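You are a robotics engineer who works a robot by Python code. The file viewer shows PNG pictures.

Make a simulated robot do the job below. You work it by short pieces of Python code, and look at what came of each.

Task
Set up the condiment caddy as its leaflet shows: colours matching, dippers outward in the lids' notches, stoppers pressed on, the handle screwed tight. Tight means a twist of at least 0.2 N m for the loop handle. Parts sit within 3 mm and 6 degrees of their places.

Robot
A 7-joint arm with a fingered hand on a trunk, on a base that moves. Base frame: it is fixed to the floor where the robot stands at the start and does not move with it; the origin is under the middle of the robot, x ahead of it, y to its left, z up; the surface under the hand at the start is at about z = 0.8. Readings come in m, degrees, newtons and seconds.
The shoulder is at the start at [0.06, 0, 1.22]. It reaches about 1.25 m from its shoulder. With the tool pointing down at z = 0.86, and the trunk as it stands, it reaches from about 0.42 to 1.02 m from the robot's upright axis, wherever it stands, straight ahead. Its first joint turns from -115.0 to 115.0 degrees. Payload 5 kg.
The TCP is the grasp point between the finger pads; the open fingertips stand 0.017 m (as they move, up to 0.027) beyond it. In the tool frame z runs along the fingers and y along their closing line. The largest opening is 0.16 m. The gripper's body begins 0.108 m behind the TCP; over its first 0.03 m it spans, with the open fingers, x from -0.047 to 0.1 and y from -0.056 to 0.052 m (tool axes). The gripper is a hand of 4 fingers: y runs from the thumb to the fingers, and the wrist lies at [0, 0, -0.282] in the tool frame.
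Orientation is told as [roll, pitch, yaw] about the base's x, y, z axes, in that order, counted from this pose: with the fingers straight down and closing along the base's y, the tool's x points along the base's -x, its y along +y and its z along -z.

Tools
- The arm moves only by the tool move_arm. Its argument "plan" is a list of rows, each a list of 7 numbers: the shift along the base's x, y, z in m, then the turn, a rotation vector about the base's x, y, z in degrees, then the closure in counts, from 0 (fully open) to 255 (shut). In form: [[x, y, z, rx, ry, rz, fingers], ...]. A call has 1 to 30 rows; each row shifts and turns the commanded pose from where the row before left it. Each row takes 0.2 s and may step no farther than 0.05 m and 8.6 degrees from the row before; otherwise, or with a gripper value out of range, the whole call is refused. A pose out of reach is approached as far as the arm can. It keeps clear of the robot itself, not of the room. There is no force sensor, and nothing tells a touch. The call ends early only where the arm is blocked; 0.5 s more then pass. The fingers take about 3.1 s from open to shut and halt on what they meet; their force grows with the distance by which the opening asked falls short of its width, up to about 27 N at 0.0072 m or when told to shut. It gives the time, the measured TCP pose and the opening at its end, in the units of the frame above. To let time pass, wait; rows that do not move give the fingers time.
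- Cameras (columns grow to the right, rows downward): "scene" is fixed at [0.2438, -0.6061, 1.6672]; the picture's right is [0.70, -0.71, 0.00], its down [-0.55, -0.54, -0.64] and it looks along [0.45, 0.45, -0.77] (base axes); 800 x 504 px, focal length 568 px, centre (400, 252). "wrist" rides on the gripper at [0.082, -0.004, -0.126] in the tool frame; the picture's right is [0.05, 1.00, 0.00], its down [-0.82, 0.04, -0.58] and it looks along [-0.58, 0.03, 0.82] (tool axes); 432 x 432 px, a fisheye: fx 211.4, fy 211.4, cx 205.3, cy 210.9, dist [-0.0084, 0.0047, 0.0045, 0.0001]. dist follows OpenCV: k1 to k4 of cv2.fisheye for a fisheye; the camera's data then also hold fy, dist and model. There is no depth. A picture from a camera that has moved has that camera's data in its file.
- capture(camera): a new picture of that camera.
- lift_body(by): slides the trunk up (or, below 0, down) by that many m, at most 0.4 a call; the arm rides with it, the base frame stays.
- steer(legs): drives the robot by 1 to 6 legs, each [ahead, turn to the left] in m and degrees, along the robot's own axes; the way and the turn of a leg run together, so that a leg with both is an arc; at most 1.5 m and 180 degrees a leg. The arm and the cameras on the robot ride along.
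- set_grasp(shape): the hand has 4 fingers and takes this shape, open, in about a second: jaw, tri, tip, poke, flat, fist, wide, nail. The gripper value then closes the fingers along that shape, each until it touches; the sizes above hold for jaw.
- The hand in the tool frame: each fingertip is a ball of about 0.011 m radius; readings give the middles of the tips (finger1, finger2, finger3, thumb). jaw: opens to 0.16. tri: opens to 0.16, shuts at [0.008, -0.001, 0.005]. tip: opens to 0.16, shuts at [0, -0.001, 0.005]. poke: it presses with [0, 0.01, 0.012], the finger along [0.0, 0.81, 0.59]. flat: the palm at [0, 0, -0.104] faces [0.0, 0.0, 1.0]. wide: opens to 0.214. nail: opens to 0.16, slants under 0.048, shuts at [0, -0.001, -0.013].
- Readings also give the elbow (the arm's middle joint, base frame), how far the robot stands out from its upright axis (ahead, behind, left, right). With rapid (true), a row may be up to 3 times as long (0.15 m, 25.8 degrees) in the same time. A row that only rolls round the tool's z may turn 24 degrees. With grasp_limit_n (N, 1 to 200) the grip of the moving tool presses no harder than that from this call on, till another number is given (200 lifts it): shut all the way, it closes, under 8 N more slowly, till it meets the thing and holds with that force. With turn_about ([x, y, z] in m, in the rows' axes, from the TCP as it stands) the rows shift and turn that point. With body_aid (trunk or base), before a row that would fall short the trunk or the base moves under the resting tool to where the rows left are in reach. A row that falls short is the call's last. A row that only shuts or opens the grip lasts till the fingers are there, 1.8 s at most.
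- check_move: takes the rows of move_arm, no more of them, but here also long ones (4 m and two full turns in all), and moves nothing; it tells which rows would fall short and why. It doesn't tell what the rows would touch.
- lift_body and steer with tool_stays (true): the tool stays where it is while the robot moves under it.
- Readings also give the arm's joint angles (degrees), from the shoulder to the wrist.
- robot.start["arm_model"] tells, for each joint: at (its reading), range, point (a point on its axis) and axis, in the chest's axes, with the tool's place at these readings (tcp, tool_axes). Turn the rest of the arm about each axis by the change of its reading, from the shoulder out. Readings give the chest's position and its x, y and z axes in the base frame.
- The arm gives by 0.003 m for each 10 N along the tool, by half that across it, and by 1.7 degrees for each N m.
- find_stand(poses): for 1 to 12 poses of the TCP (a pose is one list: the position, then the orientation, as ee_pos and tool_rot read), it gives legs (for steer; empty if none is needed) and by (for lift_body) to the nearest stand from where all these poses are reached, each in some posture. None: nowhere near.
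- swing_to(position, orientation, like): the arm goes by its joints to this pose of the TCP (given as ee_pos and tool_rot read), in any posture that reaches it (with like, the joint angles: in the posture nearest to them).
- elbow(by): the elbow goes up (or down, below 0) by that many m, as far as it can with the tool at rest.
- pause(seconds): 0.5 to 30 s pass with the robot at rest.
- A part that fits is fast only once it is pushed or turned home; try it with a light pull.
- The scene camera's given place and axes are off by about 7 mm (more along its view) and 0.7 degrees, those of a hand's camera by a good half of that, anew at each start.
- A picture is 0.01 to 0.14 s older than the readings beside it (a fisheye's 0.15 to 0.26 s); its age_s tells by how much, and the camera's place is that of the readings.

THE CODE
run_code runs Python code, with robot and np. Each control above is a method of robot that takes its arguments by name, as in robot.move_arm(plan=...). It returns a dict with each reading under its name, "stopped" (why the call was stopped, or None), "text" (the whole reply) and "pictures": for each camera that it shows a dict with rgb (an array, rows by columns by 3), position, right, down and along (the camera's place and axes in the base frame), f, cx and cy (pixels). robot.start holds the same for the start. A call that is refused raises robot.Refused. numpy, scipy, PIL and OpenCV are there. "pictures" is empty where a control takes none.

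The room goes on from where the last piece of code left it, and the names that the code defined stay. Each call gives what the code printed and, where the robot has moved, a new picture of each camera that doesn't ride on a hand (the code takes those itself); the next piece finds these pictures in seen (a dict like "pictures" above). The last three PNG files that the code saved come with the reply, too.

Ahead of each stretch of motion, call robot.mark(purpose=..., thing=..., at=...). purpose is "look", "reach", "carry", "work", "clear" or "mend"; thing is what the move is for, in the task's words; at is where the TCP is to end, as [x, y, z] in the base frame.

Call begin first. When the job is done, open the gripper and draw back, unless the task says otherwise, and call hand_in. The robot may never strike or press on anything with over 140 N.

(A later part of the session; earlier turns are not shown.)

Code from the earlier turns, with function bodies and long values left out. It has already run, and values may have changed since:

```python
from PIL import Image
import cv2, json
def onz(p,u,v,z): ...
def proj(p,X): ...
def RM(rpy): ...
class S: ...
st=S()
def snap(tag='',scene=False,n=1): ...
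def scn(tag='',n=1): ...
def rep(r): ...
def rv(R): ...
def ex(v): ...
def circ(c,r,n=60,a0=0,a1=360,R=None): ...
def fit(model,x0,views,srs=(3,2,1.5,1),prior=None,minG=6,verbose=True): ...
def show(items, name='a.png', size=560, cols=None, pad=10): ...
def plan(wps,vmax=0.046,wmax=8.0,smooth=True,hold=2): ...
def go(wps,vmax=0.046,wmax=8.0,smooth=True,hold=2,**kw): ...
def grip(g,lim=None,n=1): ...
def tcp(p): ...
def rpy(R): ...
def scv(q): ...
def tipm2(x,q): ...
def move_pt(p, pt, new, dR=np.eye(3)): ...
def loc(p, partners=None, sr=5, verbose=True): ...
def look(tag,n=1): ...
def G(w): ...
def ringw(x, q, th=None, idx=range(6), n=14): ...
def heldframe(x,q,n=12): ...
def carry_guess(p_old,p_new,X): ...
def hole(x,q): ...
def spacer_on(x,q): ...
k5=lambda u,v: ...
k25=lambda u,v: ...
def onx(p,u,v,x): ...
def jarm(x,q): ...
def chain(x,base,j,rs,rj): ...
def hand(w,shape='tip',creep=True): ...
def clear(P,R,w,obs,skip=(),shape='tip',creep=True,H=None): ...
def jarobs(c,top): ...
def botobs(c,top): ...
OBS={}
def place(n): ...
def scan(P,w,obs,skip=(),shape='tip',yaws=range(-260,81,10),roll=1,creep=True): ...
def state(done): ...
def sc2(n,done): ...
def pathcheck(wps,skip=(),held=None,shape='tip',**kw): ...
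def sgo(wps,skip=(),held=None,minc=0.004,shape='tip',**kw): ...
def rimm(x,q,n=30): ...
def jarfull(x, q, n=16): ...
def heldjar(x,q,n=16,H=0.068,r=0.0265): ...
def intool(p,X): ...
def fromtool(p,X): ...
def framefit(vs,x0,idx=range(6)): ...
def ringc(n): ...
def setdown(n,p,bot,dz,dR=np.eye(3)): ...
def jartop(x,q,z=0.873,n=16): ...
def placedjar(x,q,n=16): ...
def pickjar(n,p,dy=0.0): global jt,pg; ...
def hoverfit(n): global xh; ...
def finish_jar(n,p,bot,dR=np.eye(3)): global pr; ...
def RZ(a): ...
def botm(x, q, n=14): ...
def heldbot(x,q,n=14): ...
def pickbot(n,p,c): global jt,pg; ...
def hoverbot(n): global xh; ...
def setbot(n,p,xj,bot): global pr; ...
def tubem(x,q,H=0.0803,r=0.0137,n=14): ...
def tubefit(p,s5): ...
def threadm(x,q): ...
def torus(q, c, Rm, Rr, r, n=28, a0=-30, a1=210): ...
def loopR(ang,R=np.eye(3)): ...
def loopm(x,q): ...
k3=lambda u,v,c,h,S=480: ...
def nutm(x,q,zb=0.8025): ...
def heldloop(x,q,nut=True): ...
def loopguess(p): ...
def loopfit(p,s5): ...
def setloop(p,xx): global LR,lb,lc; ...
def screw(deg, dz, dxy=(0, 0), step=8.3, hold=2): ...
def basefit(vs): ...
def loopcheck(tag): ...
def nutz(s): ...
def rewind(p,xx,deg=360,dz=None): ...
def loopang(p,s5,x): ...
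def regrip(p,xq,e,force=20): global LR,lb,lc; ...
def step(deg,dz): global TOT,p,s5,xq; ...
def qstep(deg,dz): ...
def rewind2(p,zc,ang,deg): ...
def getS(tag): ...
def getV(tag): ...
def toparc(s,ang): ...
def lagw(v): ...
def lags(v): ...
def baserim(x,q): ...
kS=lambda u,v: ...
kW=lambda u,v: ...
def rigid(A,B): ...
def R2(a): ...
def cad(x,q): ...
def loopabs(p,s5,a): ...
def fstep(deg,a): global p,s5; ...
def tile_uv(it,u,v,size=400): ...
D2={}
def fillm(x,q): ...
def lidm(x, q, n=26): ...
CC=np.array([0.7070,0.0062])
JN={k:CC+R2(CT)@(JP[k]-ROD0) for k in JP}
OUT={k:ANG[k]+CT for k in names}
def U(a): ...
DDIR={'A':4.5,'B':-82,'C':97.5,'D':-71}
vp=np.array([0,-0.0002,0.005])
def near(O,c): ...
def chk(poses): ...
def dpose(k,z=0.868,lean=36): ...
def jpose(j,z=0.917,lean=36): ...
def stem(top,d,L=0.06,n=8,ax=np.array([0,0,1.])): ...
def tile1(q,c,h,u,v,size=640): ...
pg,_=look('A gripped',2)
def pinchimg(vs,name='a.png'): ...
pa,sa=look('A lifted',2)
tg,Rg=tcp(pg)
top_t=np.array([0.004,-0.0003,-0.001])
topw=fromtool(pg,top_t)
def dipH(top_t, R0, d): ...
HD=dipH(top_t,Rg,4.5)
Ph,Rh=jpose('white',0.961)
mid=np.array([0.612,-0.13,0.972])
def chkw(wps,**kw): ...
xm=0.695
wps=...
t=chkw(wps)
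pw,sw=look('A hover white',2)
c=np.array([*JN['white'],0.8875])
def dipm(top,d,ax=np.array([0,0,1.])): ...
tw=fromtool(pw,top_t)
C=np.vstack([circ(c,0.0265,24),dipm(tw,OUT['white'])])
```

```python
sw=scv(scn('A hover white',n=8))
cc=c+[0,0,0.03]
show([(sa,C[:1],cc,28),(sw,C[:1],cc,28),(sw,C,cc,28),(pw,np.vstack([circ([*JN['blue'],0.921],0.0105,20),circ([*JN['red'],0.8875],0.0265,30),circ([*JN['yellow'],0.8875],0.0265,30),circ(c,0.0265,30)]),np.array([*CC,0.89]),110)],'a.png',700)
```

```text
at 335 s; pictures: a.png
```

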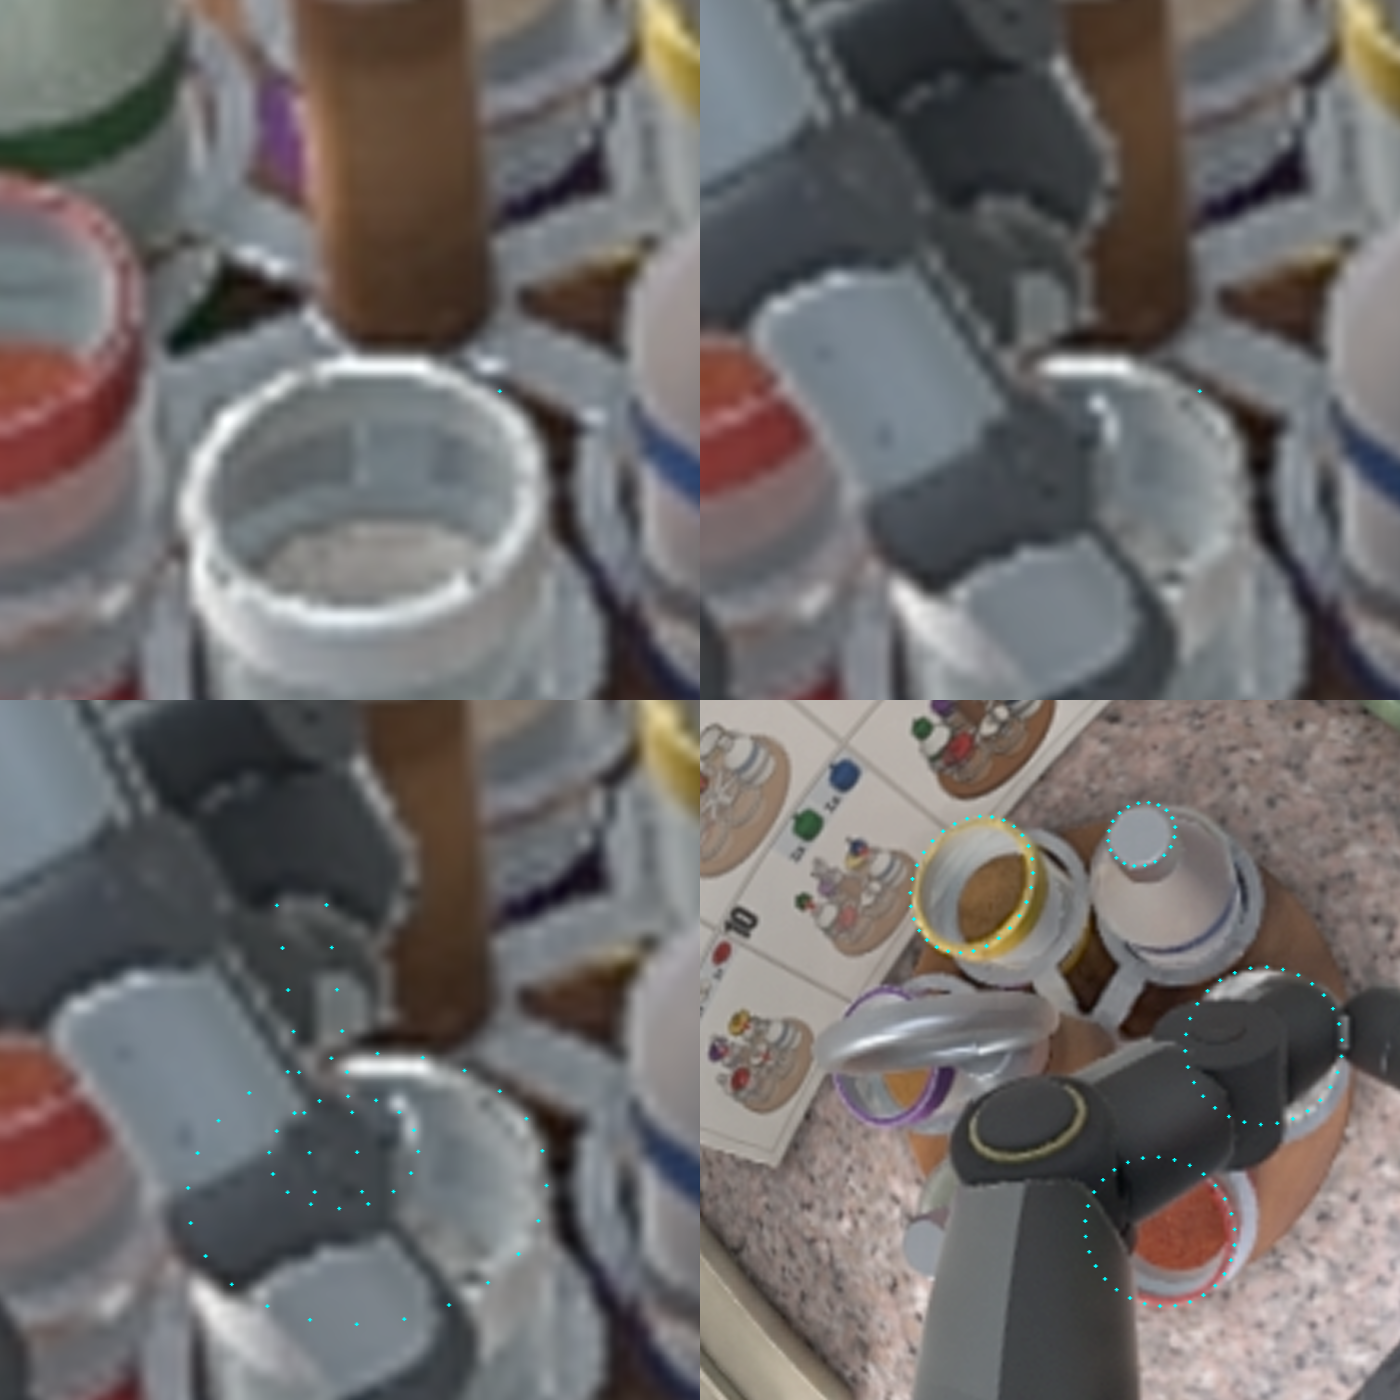

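```python
for j in ('white','red','yellow','purple'):
    x=fit(placedjar,[*JN[j],0.8875],[sa,pa]+([pw] if j in('yellow',) else []),srs=(2,1.5,1),prior=[0.003,0.003,0.001]); print(j,((x[:2]-JN[j])*1e3).round(1))
tgt=np.array([*(JN['white']+0.0193*U(OUT['white'])),topw[2]+0.0488-0.0002])
P,R=move_pt(pw,tw,tgt); print(P,P-st.p)
P1=np.array([P[0],P[1],P[2]+0.03]); P2=np.array([P[0],P[1],P[2]+0.005])
go([(P1,R,None,0.014),(P2,R,None,0.014),(P,R,None,0.003)])
pw2,sw2=look('A down',2); sw2=scv(scn('A down',n=6))
tw2=fromtool(pw2,top_t); print(tw2,tgt)
C=np.vstack([circ(c,0.0265,24),dipm(tw2,OUT['white'])])
show([(pw2,C,c,70),(sw2,C,c+[0,0,0.01],40),(pw2,C[:1],c,70),(sw2,C[:1],c+[0,0,0.01],40)],'a.png',640); pinchimg([pw,pw2],'b.png')
```

```text
fit [ 0.6546 -0.0462  0.8872] n ['32/32', '26/32'] med 0.13
white [-0.4  0. ]
fit [0.6376 0.0258 0.8864] n ['32/32', '20/32'] med 0.15
red [0.7 0.4]
fit [ 0.7777 -0.0122  0.8859] n ['24/32', '23/32', '31/32'] med 0.21
yellow [0.1 0.1]
fit [0.7585 0.059  0.8856] n ['23/32', '22/32'] med 0.34
purple [-0.5  1.3]
[ 0.6401 -0.0566  0.922 ] [ 0.001 -0.001 -0.045]
t 337.0 ee [0.6415, -0.0572, 0.9221] [5.2, 35.9, 134.8] w 0.0004 err mm [ 1.4 -0.6  0.1] stopped None
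loc n 680 med 0.06 vs reading mm [-1.  -1.3 -0.4] [-0.1  -0.05 -0.04] tcp [ 0.6397 -0.0587  0.921 ] vs cmd [-0.4 -2.1 -1. ] [ 0.17 -0.17 -0.15]
[ 0.6418 -0.0603  0.9241] [ 0.6415 -0.0599  0.9236]
at 337 s; pictures: scene, a.png, b.png
```

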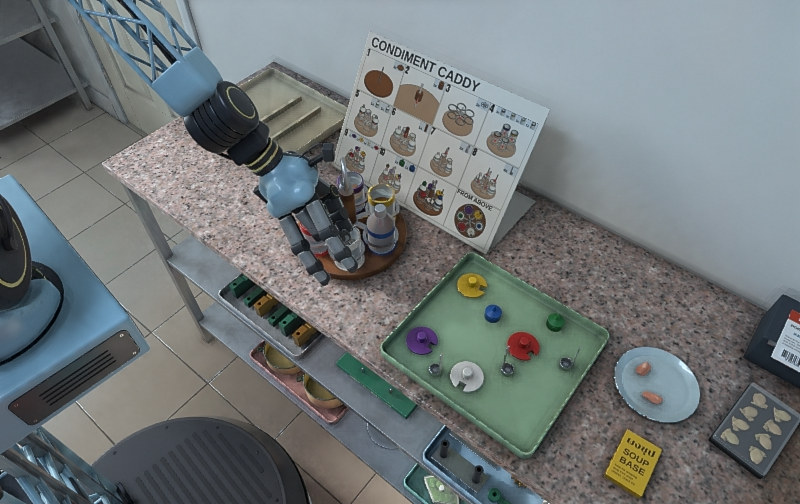

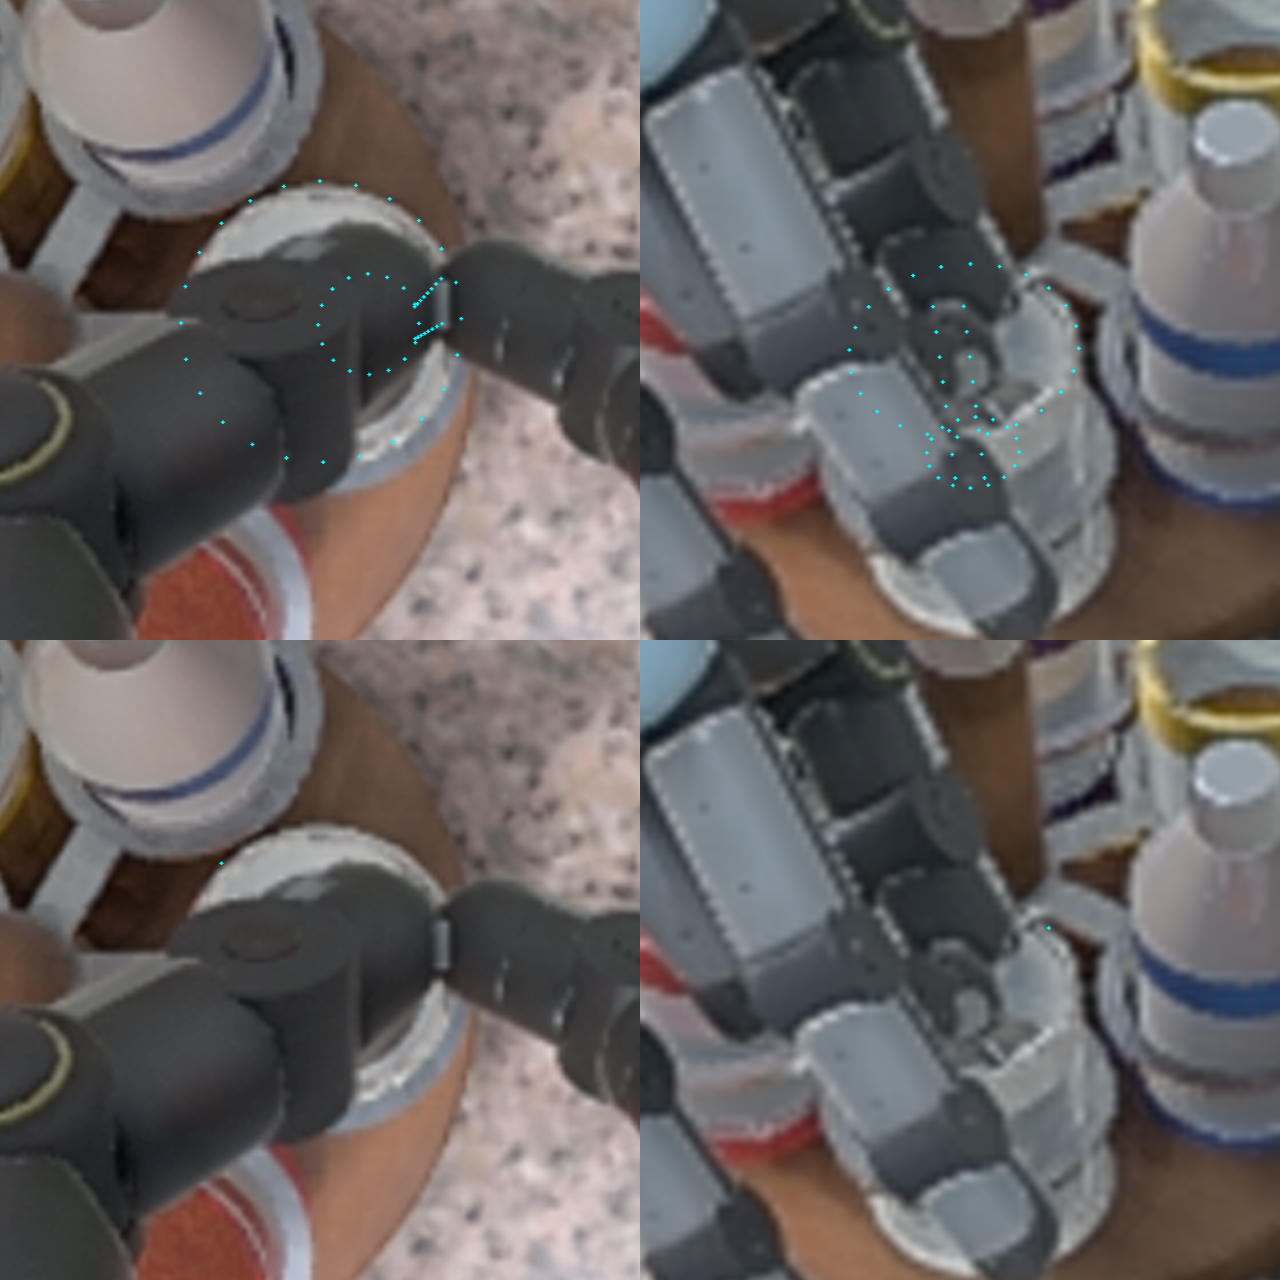

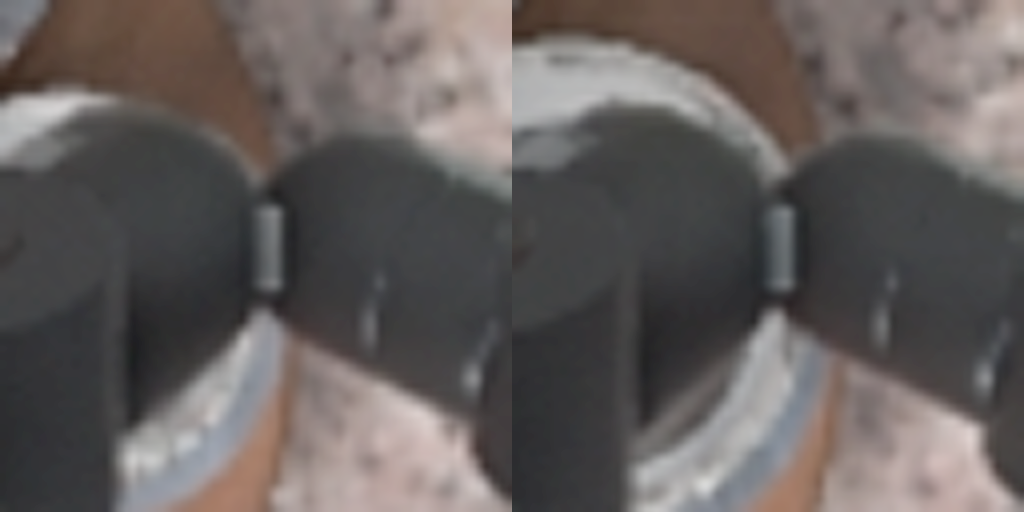

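```python
robot.mark(purpose='clear',thing='dipper in the white jar',at=[float(x) for x in st.p+[0,0,0.04]])
r=robot.move_arm(plan=[[0,0,-0.0006,0,0,0,255],[0,0,0,0,0,0,G(0.004)],[0,0,0,0,0,0,G(0.010)],[0,0,0,0,0,0,G(0.016)],[0,0,0,0,0,0,G(0.016)]]); st.p=st.p+[0,0,-0.0006]; st.g=G(0.016); rep(r); print(r['fingertips'])
pw3,sw3=look('A released',2)
C=np.vstack([circ(c,0.0265,24),dipm(tgt,OUT['white'])])
show([(pw3,C,c,50),(pw3,C[:1],c,50)],'a.png',700); pinchimg([pw2,pw3],'b.png')
```

```text
t 339.3 ee [0.6415, -0.0558, 0.922] [5.2, 35.9, 134.8] w 0.0171 err mm [1.4 0.8 0.6] stopped None
[[0.0305, 0.1207, -0.0121], [-0.0003, 0.0191, 0.0053], [-0.0298, 0.1243, -0.0146], [-0.0004, -0.0201, 0.004]]
loc n 677 med 0.06 vs reading mm [-0.8 -0.9 -0.9] [-0.08 -0.   -0.02] tcp [ 0.6404 -0.0576  0.9208] vs cmd [ 0.3 -1.  -0.6] [ 0.17 -0.16 -0.13]
at 339 s; pictures: scene, a.png, b.png
```

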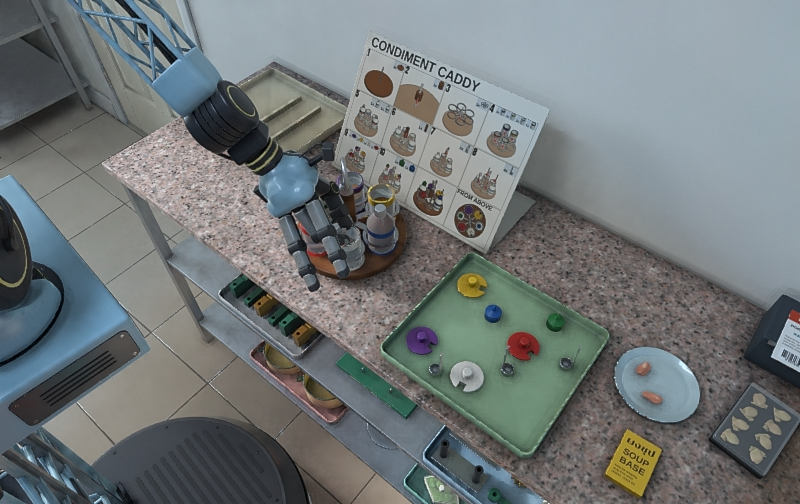

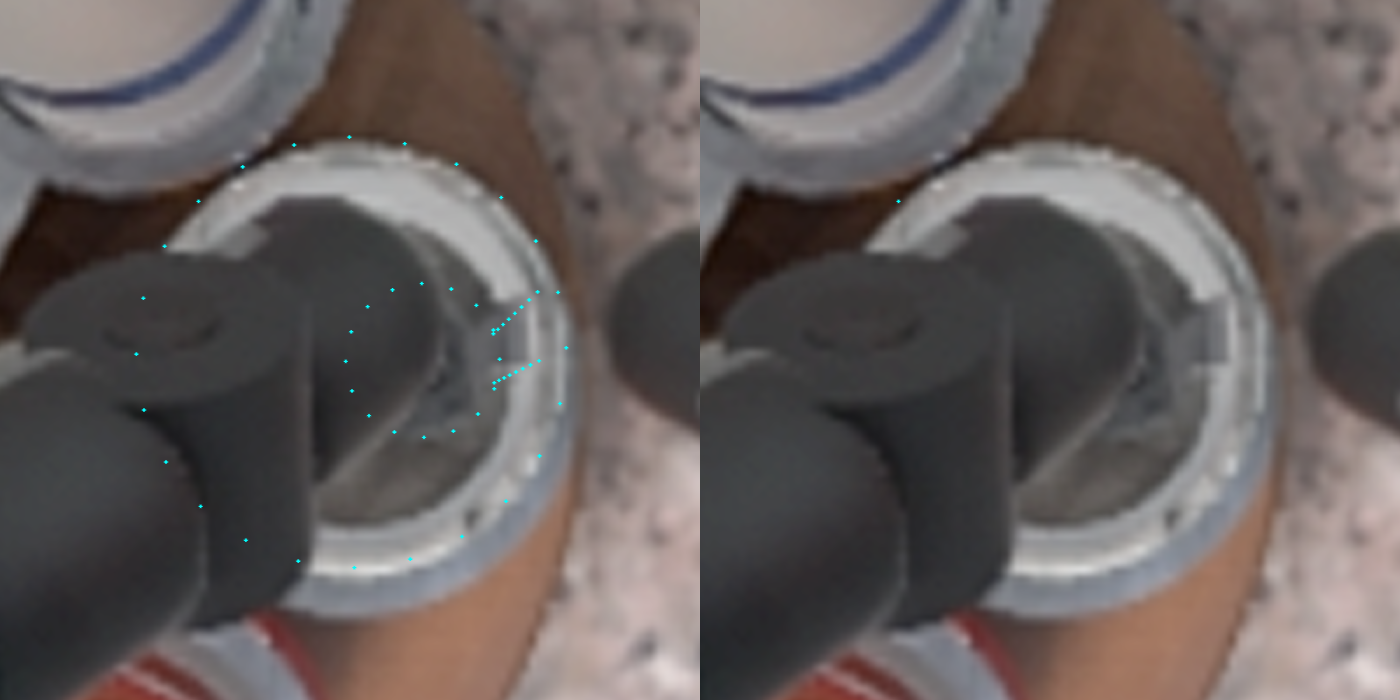

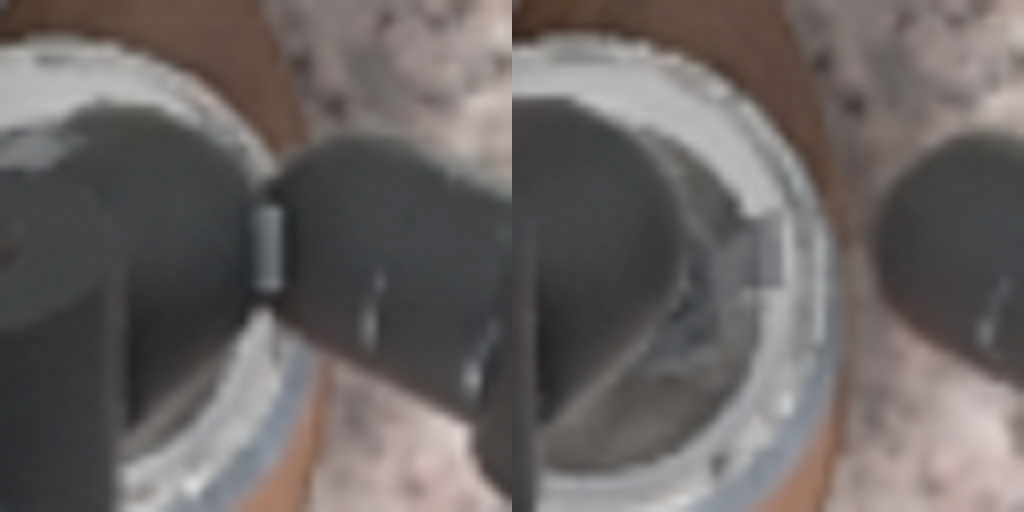

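```python
DP={'white':tgt.copy()}
OBS['dip white']=[(tgt[0],tgt[1],0.0036,0.9245)]
PB,RB=dpose('B',0.898); print(PB,rpy(RB))
M=np.array([0.632,-0.165,0.985]); RMid=RM([5.5,18,-203])
w1=[(st.p+[0,0,0.028],None,None,0.02),(st.p+[-0.004,-0.03,0.05],RM([5.5,30,-221]),None),(M,RMid,None)]
chkw(w1+[(PB,RB,None)]); pathcheck(w1,skip=('dip white',)); pathcheck(w1)
for w in (0.016,0.08,0.16): print(w,clear(M,RMid,w,OBS,shape='jaw'))
for k,j in (('B','yellow'),('D','purple'),('C','red')):
    for z in (0.898,0.868):
        P,R=dpose(k,z); print(k,z,clear(P,R,0.016,near(OBS,P),skip=('dip'+k,),shape='jaw'))
    for z in (0.961,0.917):
        P,R=jpose(j,z); print(j,z,clear(P,R,0.014,near(OBS,P),shape='jaw'),clear(P,R,0.0,near(OBS,P),shape='jaw'),'tip',clear(P,R,0.014,near(OBS,P),shape='tip'))
```

```text
[ 0.5978 -0.3337  0.902 ] [   5.5   36.  -172. ]
15 every row is in reach
min clearance (np.float64(0.0079), 'thumb-loop', array([ 0.639, -0.064,  0.951]))
min clearance (np.float64(0.0041), 'finger-dip white', array([ 0.64 , -0.057,  0.925]))
0.016 (np.float64(0.08589703022532001), 'thumb-dip white')
0.08 (np.float64(0.06453332222875867), 'thumb-dip white')
0.16 (np.float64(0.04681807953849068), 'thumb-dip white')
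B 0.898 (np.float64(0.06045794785678663), 'spare-lid white')
B 0.868 (np.float64(0.035122210147623185), 'spare-lid white')
yellow 0.961 (np.float64(0.017734714617361046), 'thumb-loop') (np.float64(0.021389082080640793), 'thumb-loop') tip (np.float64(0.017734714617361046), 'thumb-loop')
yellow 0.917 (np.float64(0.01142794668110285), 'spare-yellow') (np.float64(0.006809112345988645), 'spare-yellow') tip (np.float64(0.0028918082878095722), 'spare-leaflet')
D 0.898 (np.float64(0.05836470328797892), 'thumb-dipC')
D 0.868 (np.float64(0.0368317247918893), 'thumb-dipC')
purple 0.961 (np.float64(0.012071707947318554), 'thumb-loop') (np.float64(0.01272082882317115), 'thumb-loop') tip (np.float64(0.012071707947318554), 'thumb-loop')
purple 0.917 (np.float64(0.010735503830746035), 'thumb-loop') (np.float64(0.0068091123459885685), 'spare-purple') tip (np.float64(-0.002101356443567305), 'spare-leaflet')
C 0.898 (np.float64(0.05415616503054901), 'spare-lid red')
C 0.868 (np.float64(0.030435444722769996), 'spare-lid red')
red 0.961 (np.float64(0.017688097239151847), 'thumb-loop') (np.float64(0.02138249252512157), 'thumb-loop') tip (np.float64(0.017688097239151847), 'thumb-loop')
red 0.917 (np.float64(0.01142794668110285), 'spare-red') (np.float64(0.006809112345988645), 'spare-red') tip (np.float64(0.012348110672366974), 'thumb-rod')
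at 339 s; pictures: scene
```

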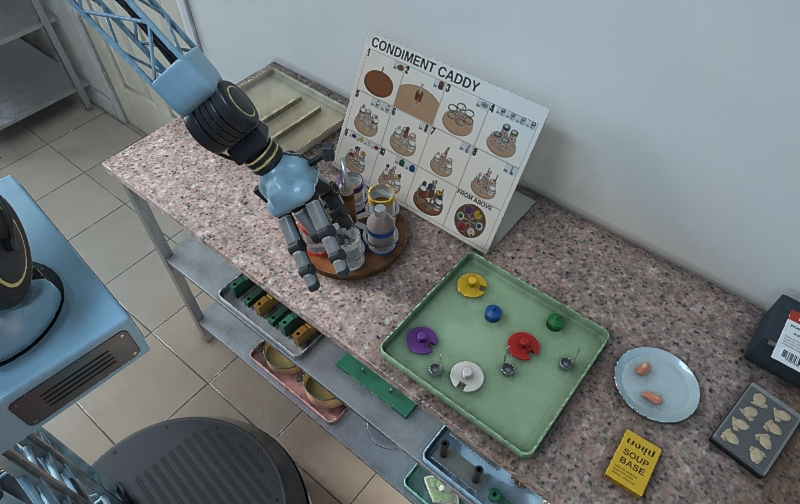

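```python
robot.mark(purpose='clear',thing='dipper in the white jar',at=[float(x) for x in M])
go(w1,hold=0)
robot.mark(purpose='reach',thing='dipper',at=[float(x) for x in dpose('B',0.868)[0]])
r=robot.set_grasp(shape='jaw'); st.shape='jaw'; st.g=0; rep(r)
pm,sm=look('mid to B',1)
w2=[(PB+[0.006,0.04,0.04],RM([5.5,32,-179]),G(0.016),0.025),(PB+[-0.001,0.002,0.001],RB,G(0.016),0.012)]
rows,*_=plan(w2,smooth=True,hold=2); 
for r_ in rows: r_[6]=float(G(0.016))
print(len(rows)); pathcheck(w2,shape='jaw')
r=robot.move_arm(plan=rows); st.p=w2[-1][0]; st.R=RB; st.g=G(0.016); rep(r); print(r['fingertips'])
pb,sb=look('B hover',2)
tB=D2['B'][0]; C=dipm(tB,DDIR['B'])
Cw=np.vstack([circ(c,0.0265,24),dipm(tgt,OUT['white'])])
show([(pb,C,tB,35),(pb,C[:1],tB,35),(sb,Cw,c+[0,0,0.005],32),(sb,Cw[:1],c+[0,0,0.005],32),(pm,Cw,c+[0,0,0.005],32),(pm,Cw[:1],c+[0,0,0.005],32)],'a.png',560,cols=2)
```

```text
t 341.6 ee [0.6328, -0.1657, 0.9855] [5.3, 18.1, 156.6] w 0.0171 err mm [ 0.8 -0.7  0.5] stopped None
t 342.5 ee [0.6328, -0.1654, 0.9855] [5.3, 18.1, 156.6] w 0.1592 err mm [ 0.8 -0.4  0.5] stopped None
loc n 942 med 0.04 vs reading mm [-0.7 -0.3 -0.3] [-0.08  0.06 -0.  ] tcp [ 0.6307 -0.1664  0.9844] vs cmd [-1.3 -1.4 -0.6] [ 0.04 -0.15 -0.3 ]
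15
min clearance (np.float64(0.0154), 'spare-dipB', array([ 0.598, -0.324,  0.911]))
t 346.0 ee [0.5988, -0.3321, 0.9027] [5.0, 35.7, -172.3] w 0.0174 err mm [ 2.  -0.4 -0.3] stopped None
[[0.0305, 0.0183, 0.0054], [0.0004, 0.0192, 0.0073], [-0.0302, 0.0189, 0.007], [0.0004, -0.0219, 0.0035]]
loc n 693 med 0.05 vs reading mm [-1.3 -1.7 -0.3] [-0.12  0.02 -0.03] tcp [ 0.5969 -0.3341  0.9018] vs cmd [ 0.1 -2.4 -1.3] [0.23 0.29 0.06]
at 346 s; pictures: scene, a.png
```

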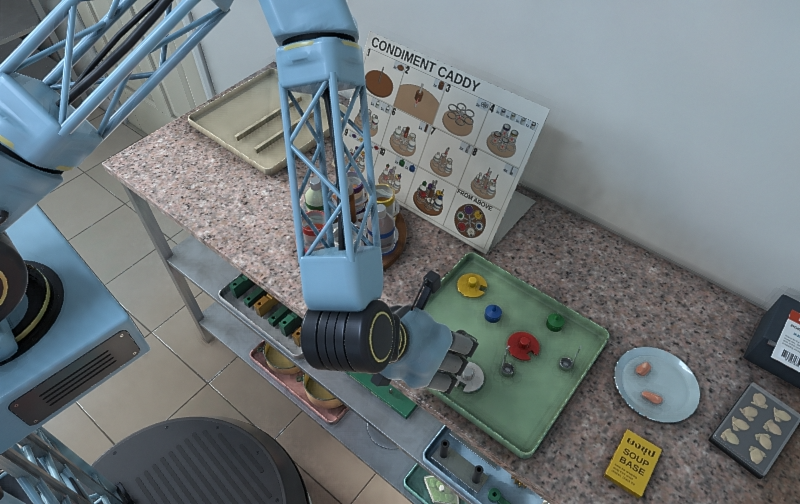

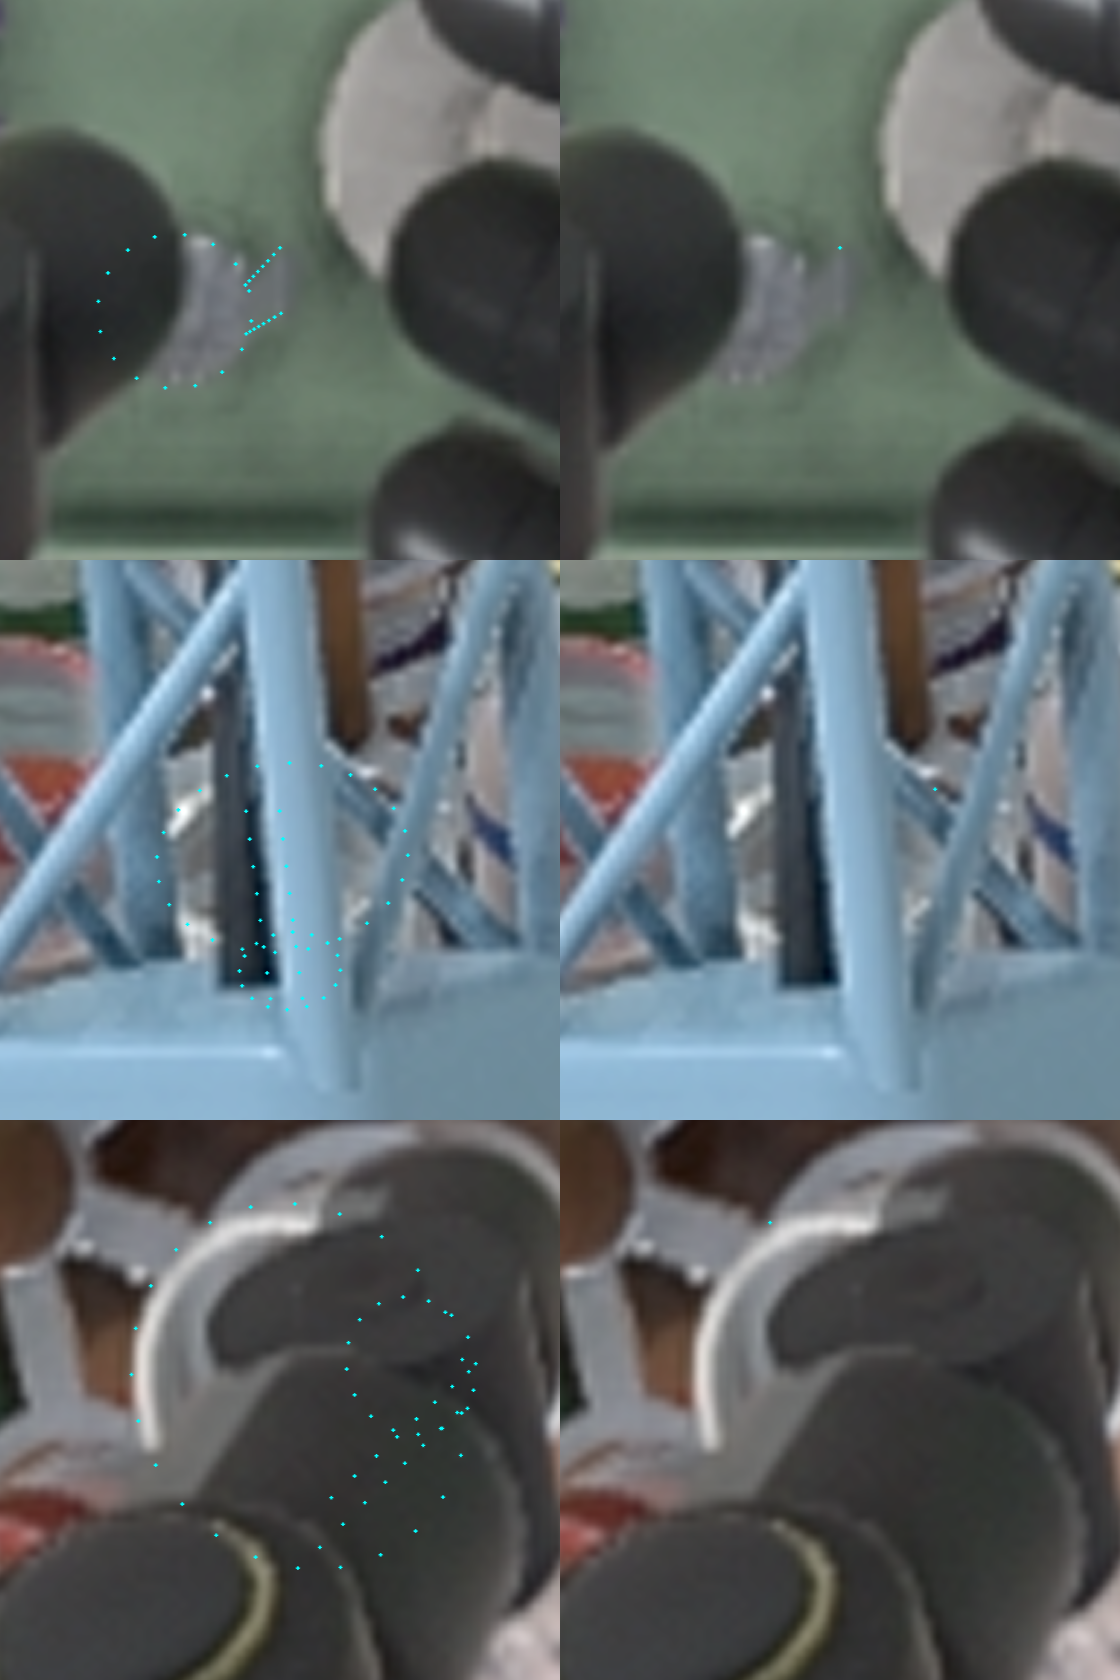

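```python
tB=np.array([*onz(pb,*tile1(pb,tB,35,284,281,560),0.875)]); print(tB)
P,R=move_pt(pb,fromtool(pb,vp),[tB[0],tB[1],0.868]); print(P-st.p)
robot.mark(purpose='reach',thing='dipper',at=[float(x) for x in P])
go([(P+[0,0,0.012],R,None,0.014),(P,R,None,0.012)])
pb2=loc(snap('B down')); print(fromtool(pb2,vp),intool(pb2,tB))
assert np.abs(fromtool(pb2,vp)[:2]-tB[:2]).max()<0.0015
grip(255,8)
pb3=loc(snap('B gripped',n=2)); pinchimg([pb2,pb3,pw],'a.png'); print(intool(pb3,tB))
```

```text
[ 0.6007 -0.334   0.875 ]
[ 0.0009 -0.0001 -0.0297]
t 347.5 ee [0.5989, -0.3313, 0.8724] [5.0, 35.7, -172.3] w 0.0169 err mm [ 1.2  0.5 -0.9] stopped None
loc n 499 med 0.06 vs reading mm [-1.1 -2.2  0.3] [-0.09 -0.01  0.06] tcp [ 0.598  -0.3345  0.8718] vs cmd [ 0.3 -2.7 -1.6] [0.28 0.29 0.09]
[ 0.6009 -0.3343  0.8677] [ 0.0041  0.     -0.001 ]
t 348.8 ee [0.5989, -0.3311, 0.8724] [5.0, 35.7, -172.3] w 0.0005 err mm [ 1.2  0.7 -0.9] stopped None
[[0.0302, 0.0072, 0.0047], [-0.0003, 0.0088, 0.0055], [-0.0305, 0.0093, 0.0046], [-0.0006, -0.0128, 0.0039]]
loc n 507 med 0.06 vs reading mm [-1.1 -2.4  0.3] [-0.09 -0.    0.05] tcp [ 0.598  -0.3344  0.8718] vs cmd [ 0.3 -2.6 -1.5] [0.27 0.29 0.07]
[ 0.0041  0.0001 -0.001 ]
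at 349 s; pictures: scene, a.png
```

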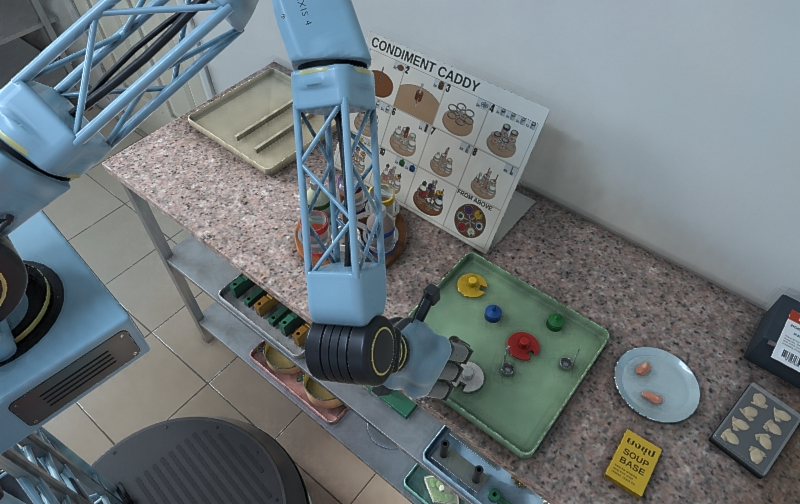

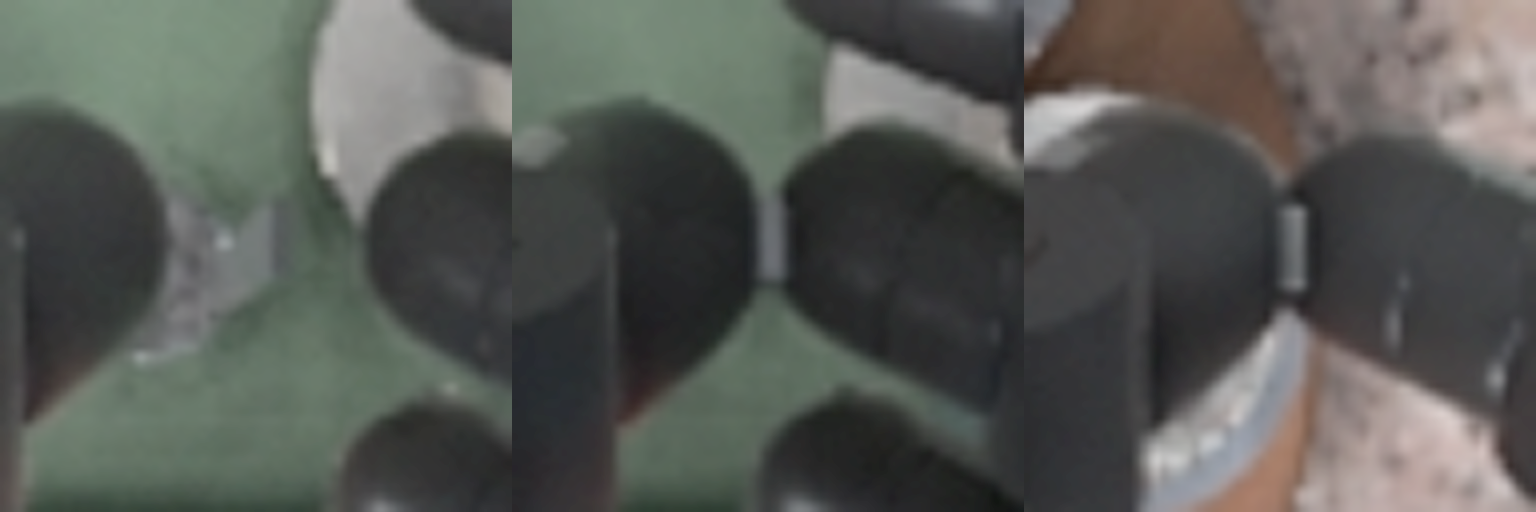

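```python
OBS.pop('dipB',None)
top_t=np.array([0.0041,-0.0011,-0.001]); topw=fromtool(pb3,top_t); HD=dipH(top_t,tcp(pb3)[1],DDIR['B'])
Ph,Rh=jpose('yellow',0.961)
wps=[(st.p+[0,0,0.035],None,None,0.02),(np.array([0.66,-0.25,0.965]),RM([5.5,36,-150]),None),(np.array([0.775,-0.085,0.985]),RM([5.5,36,-112]),None),(Ph+[0,0.002,0.002],Rh,None,0.03)]
t=chkw(wps); assert 'every' in t
robot.mark(purpose='carry',thing='dipper to the yellow jar',at=[float(x) for x in jpose('yellow',0.917)[0]])
sgo(wps,held=HD,minc=0.005,shape='jaw')
def hov(j,tag):
    global pw,sw,tw,c
    pw,sw=look(tag,2); sw=scv(scn(tag,n=6)); c=np.array([*JN[j],0.8875])
    tw=fromtool(pw,top_t); print(tw,'target',JN[j]+0.0193*U(OUT[j]))
    C=np.vstack([circ(c,0.0265,24),dipm(tw,OUT[j])])
    show([(pw,C,c,70),(sw,C,c+[0,0,0.03],40),(pw,C[:1],c,70),(sw,C[:1],c+[0,0,0.03],40)],'a.png',640)
hov('yellow','B hover yellow'); pinchimg([pb3,pw],'b.png')
```

```text
17 every row is in reach
min clearance (np.float64(0.0101), 'held-yellow', array([ 0.795, -0.018,  0.967]))
t 352.4 ee [0.7953, -0.0198, 0.9668] [5.0, 36.0, -105.3] w 0.0002 err mm [-0.  -1.8 -0.2] stopped None
loc n 1104 med 0.07 vs reading mm [ 1.1 -0.9 -1. ] [-0.   -0.11 -0.02] tcp [ 0.7974 -0.0211  0.965 ] vs cmd [ 2.1 -3.1 -2. ] [ 0.05  0.3  -0.18]
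[ 0.797  -0.0181  0.9681] target [ 0.7964 -0.0173]
at 352 s; pictures: scene, a.png, b.png
```

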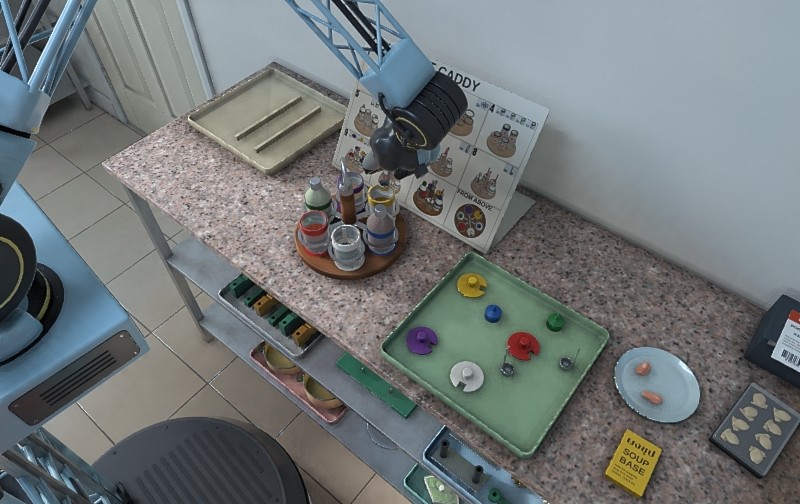

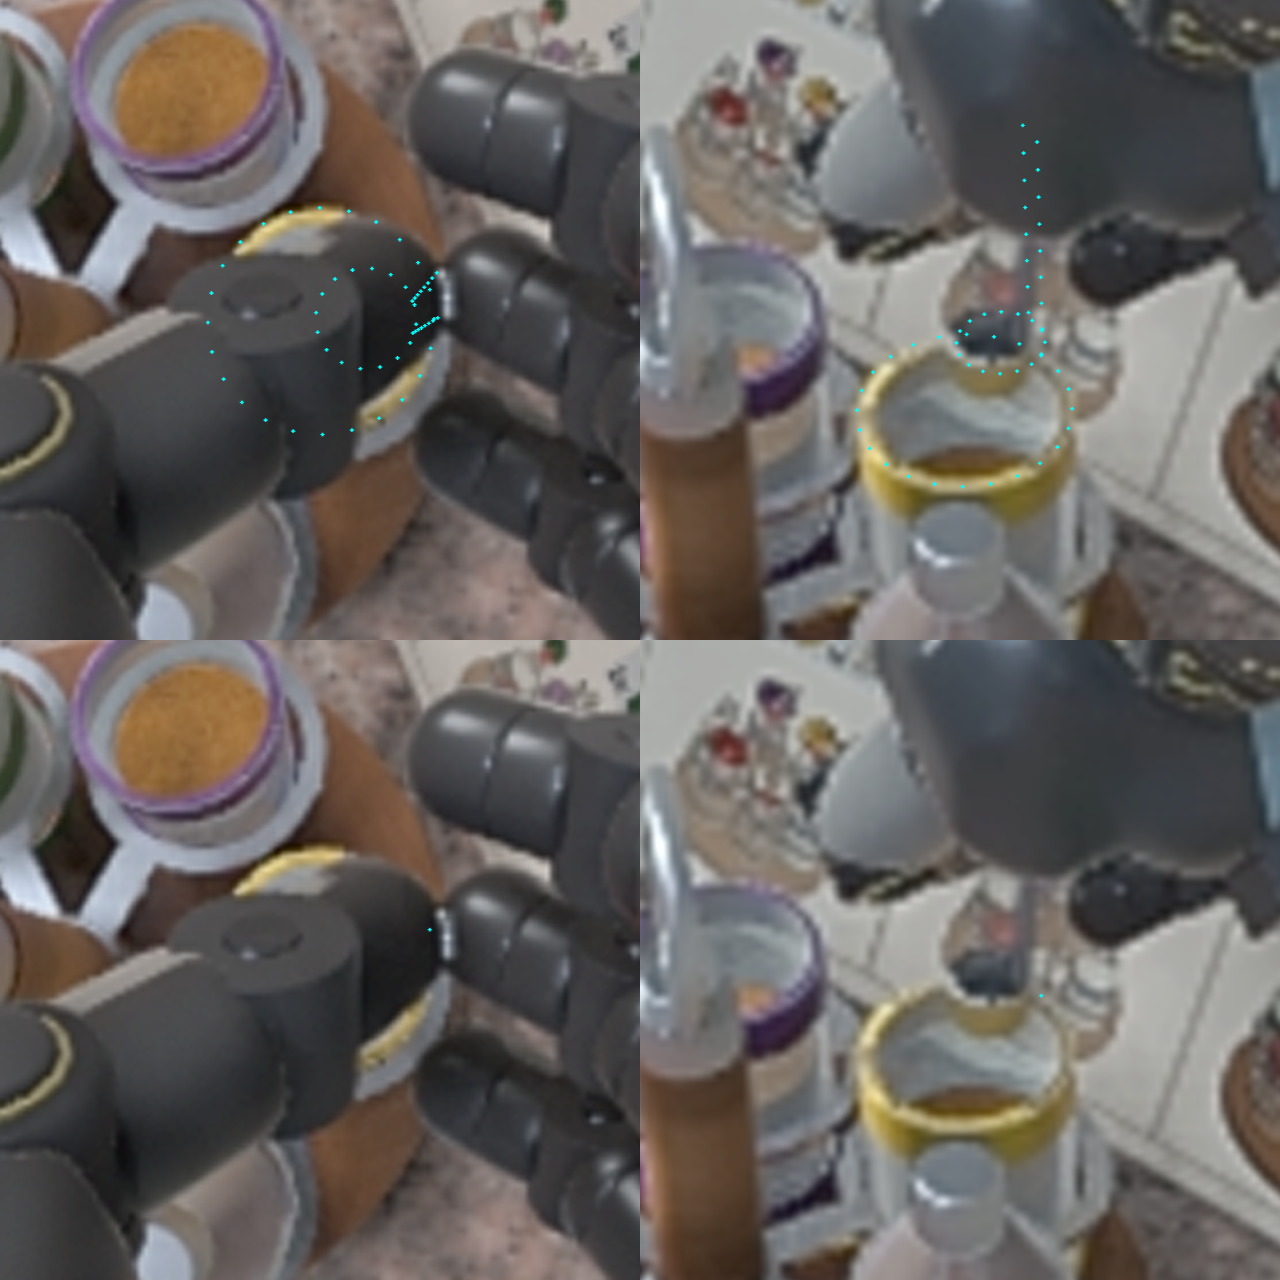

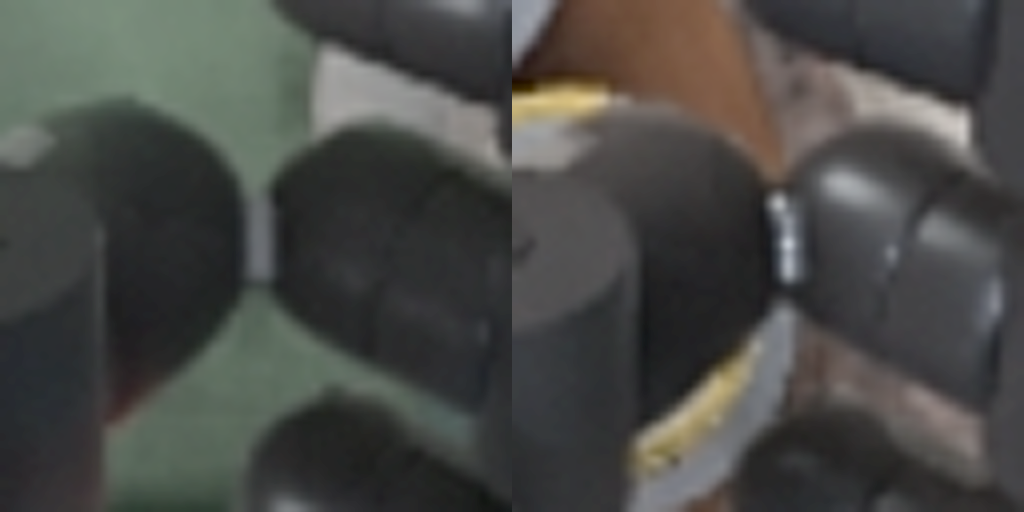

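```python
pw=loc(snap('B hover yellow',n=8)); print(st.last['fingertips'])
def zoomp(vs,name='b.png',box=(190,186,216,212),k=20):
    Image.fromarray(np.hstack([(255*(cv2.resize(v['rgb'][box[1]:box[3],box[0]:box[2]],None,fx=k,fy=k,interpolation=cv2.INTER_CUBIC)/255.)**0.7).astype(np.uint8) for v in vs])).save(name)
zoomp([getV('A hover white'),pb3,pw])
sw=scv(scn('B hover yellow',n=12))
C=dipm(tw,OUT['yellow']); cc=tw-[0,0,0.055]
sw0=getS('A hover white') if False else None
show([(sw,C,cc,16),(sw,C[:1],cc,16),(sm,C[:1],cc,16),(sw,dipm(DP['white'],OUT['white']),DP['white']-[0,0,0.03],22),(sw,C[:1],DP['white']-[0,0,0.03],22),(sa,C[:1],DP['white']-[0,0,0.03],22)],'a.png',560)
a=proj(pw,np.array([tw+0.0034*np.array([*U(OUT['yellow']+90),0]),tw-0.0034*np.array([*U(OUT['yellow']+90),0])])); print((a-[190,186]+0.5)*20)
```

```text
loc n 1104 med 0.07 vs reading mm [ 1.1 -0.9 -1. ] [-0.   -0.11 -0.02] tcp [ 0.7974 -0.0211  0.965 ] vs cmd [ 2.1 -3.1 -2.1] [ 0.05  0.3  -0.18]
[[0.0299, 0.0041, 0.0054], [-0.0002, 0.0085, 0.007], [-0.0298, 0.0077, 0.0054], [-0.0001, -0.0122, 0.0035]]
[[245.8723 141.4324]
 [249.7549 338.7935]]
at 352 s; pictures: b.png, a.png
```

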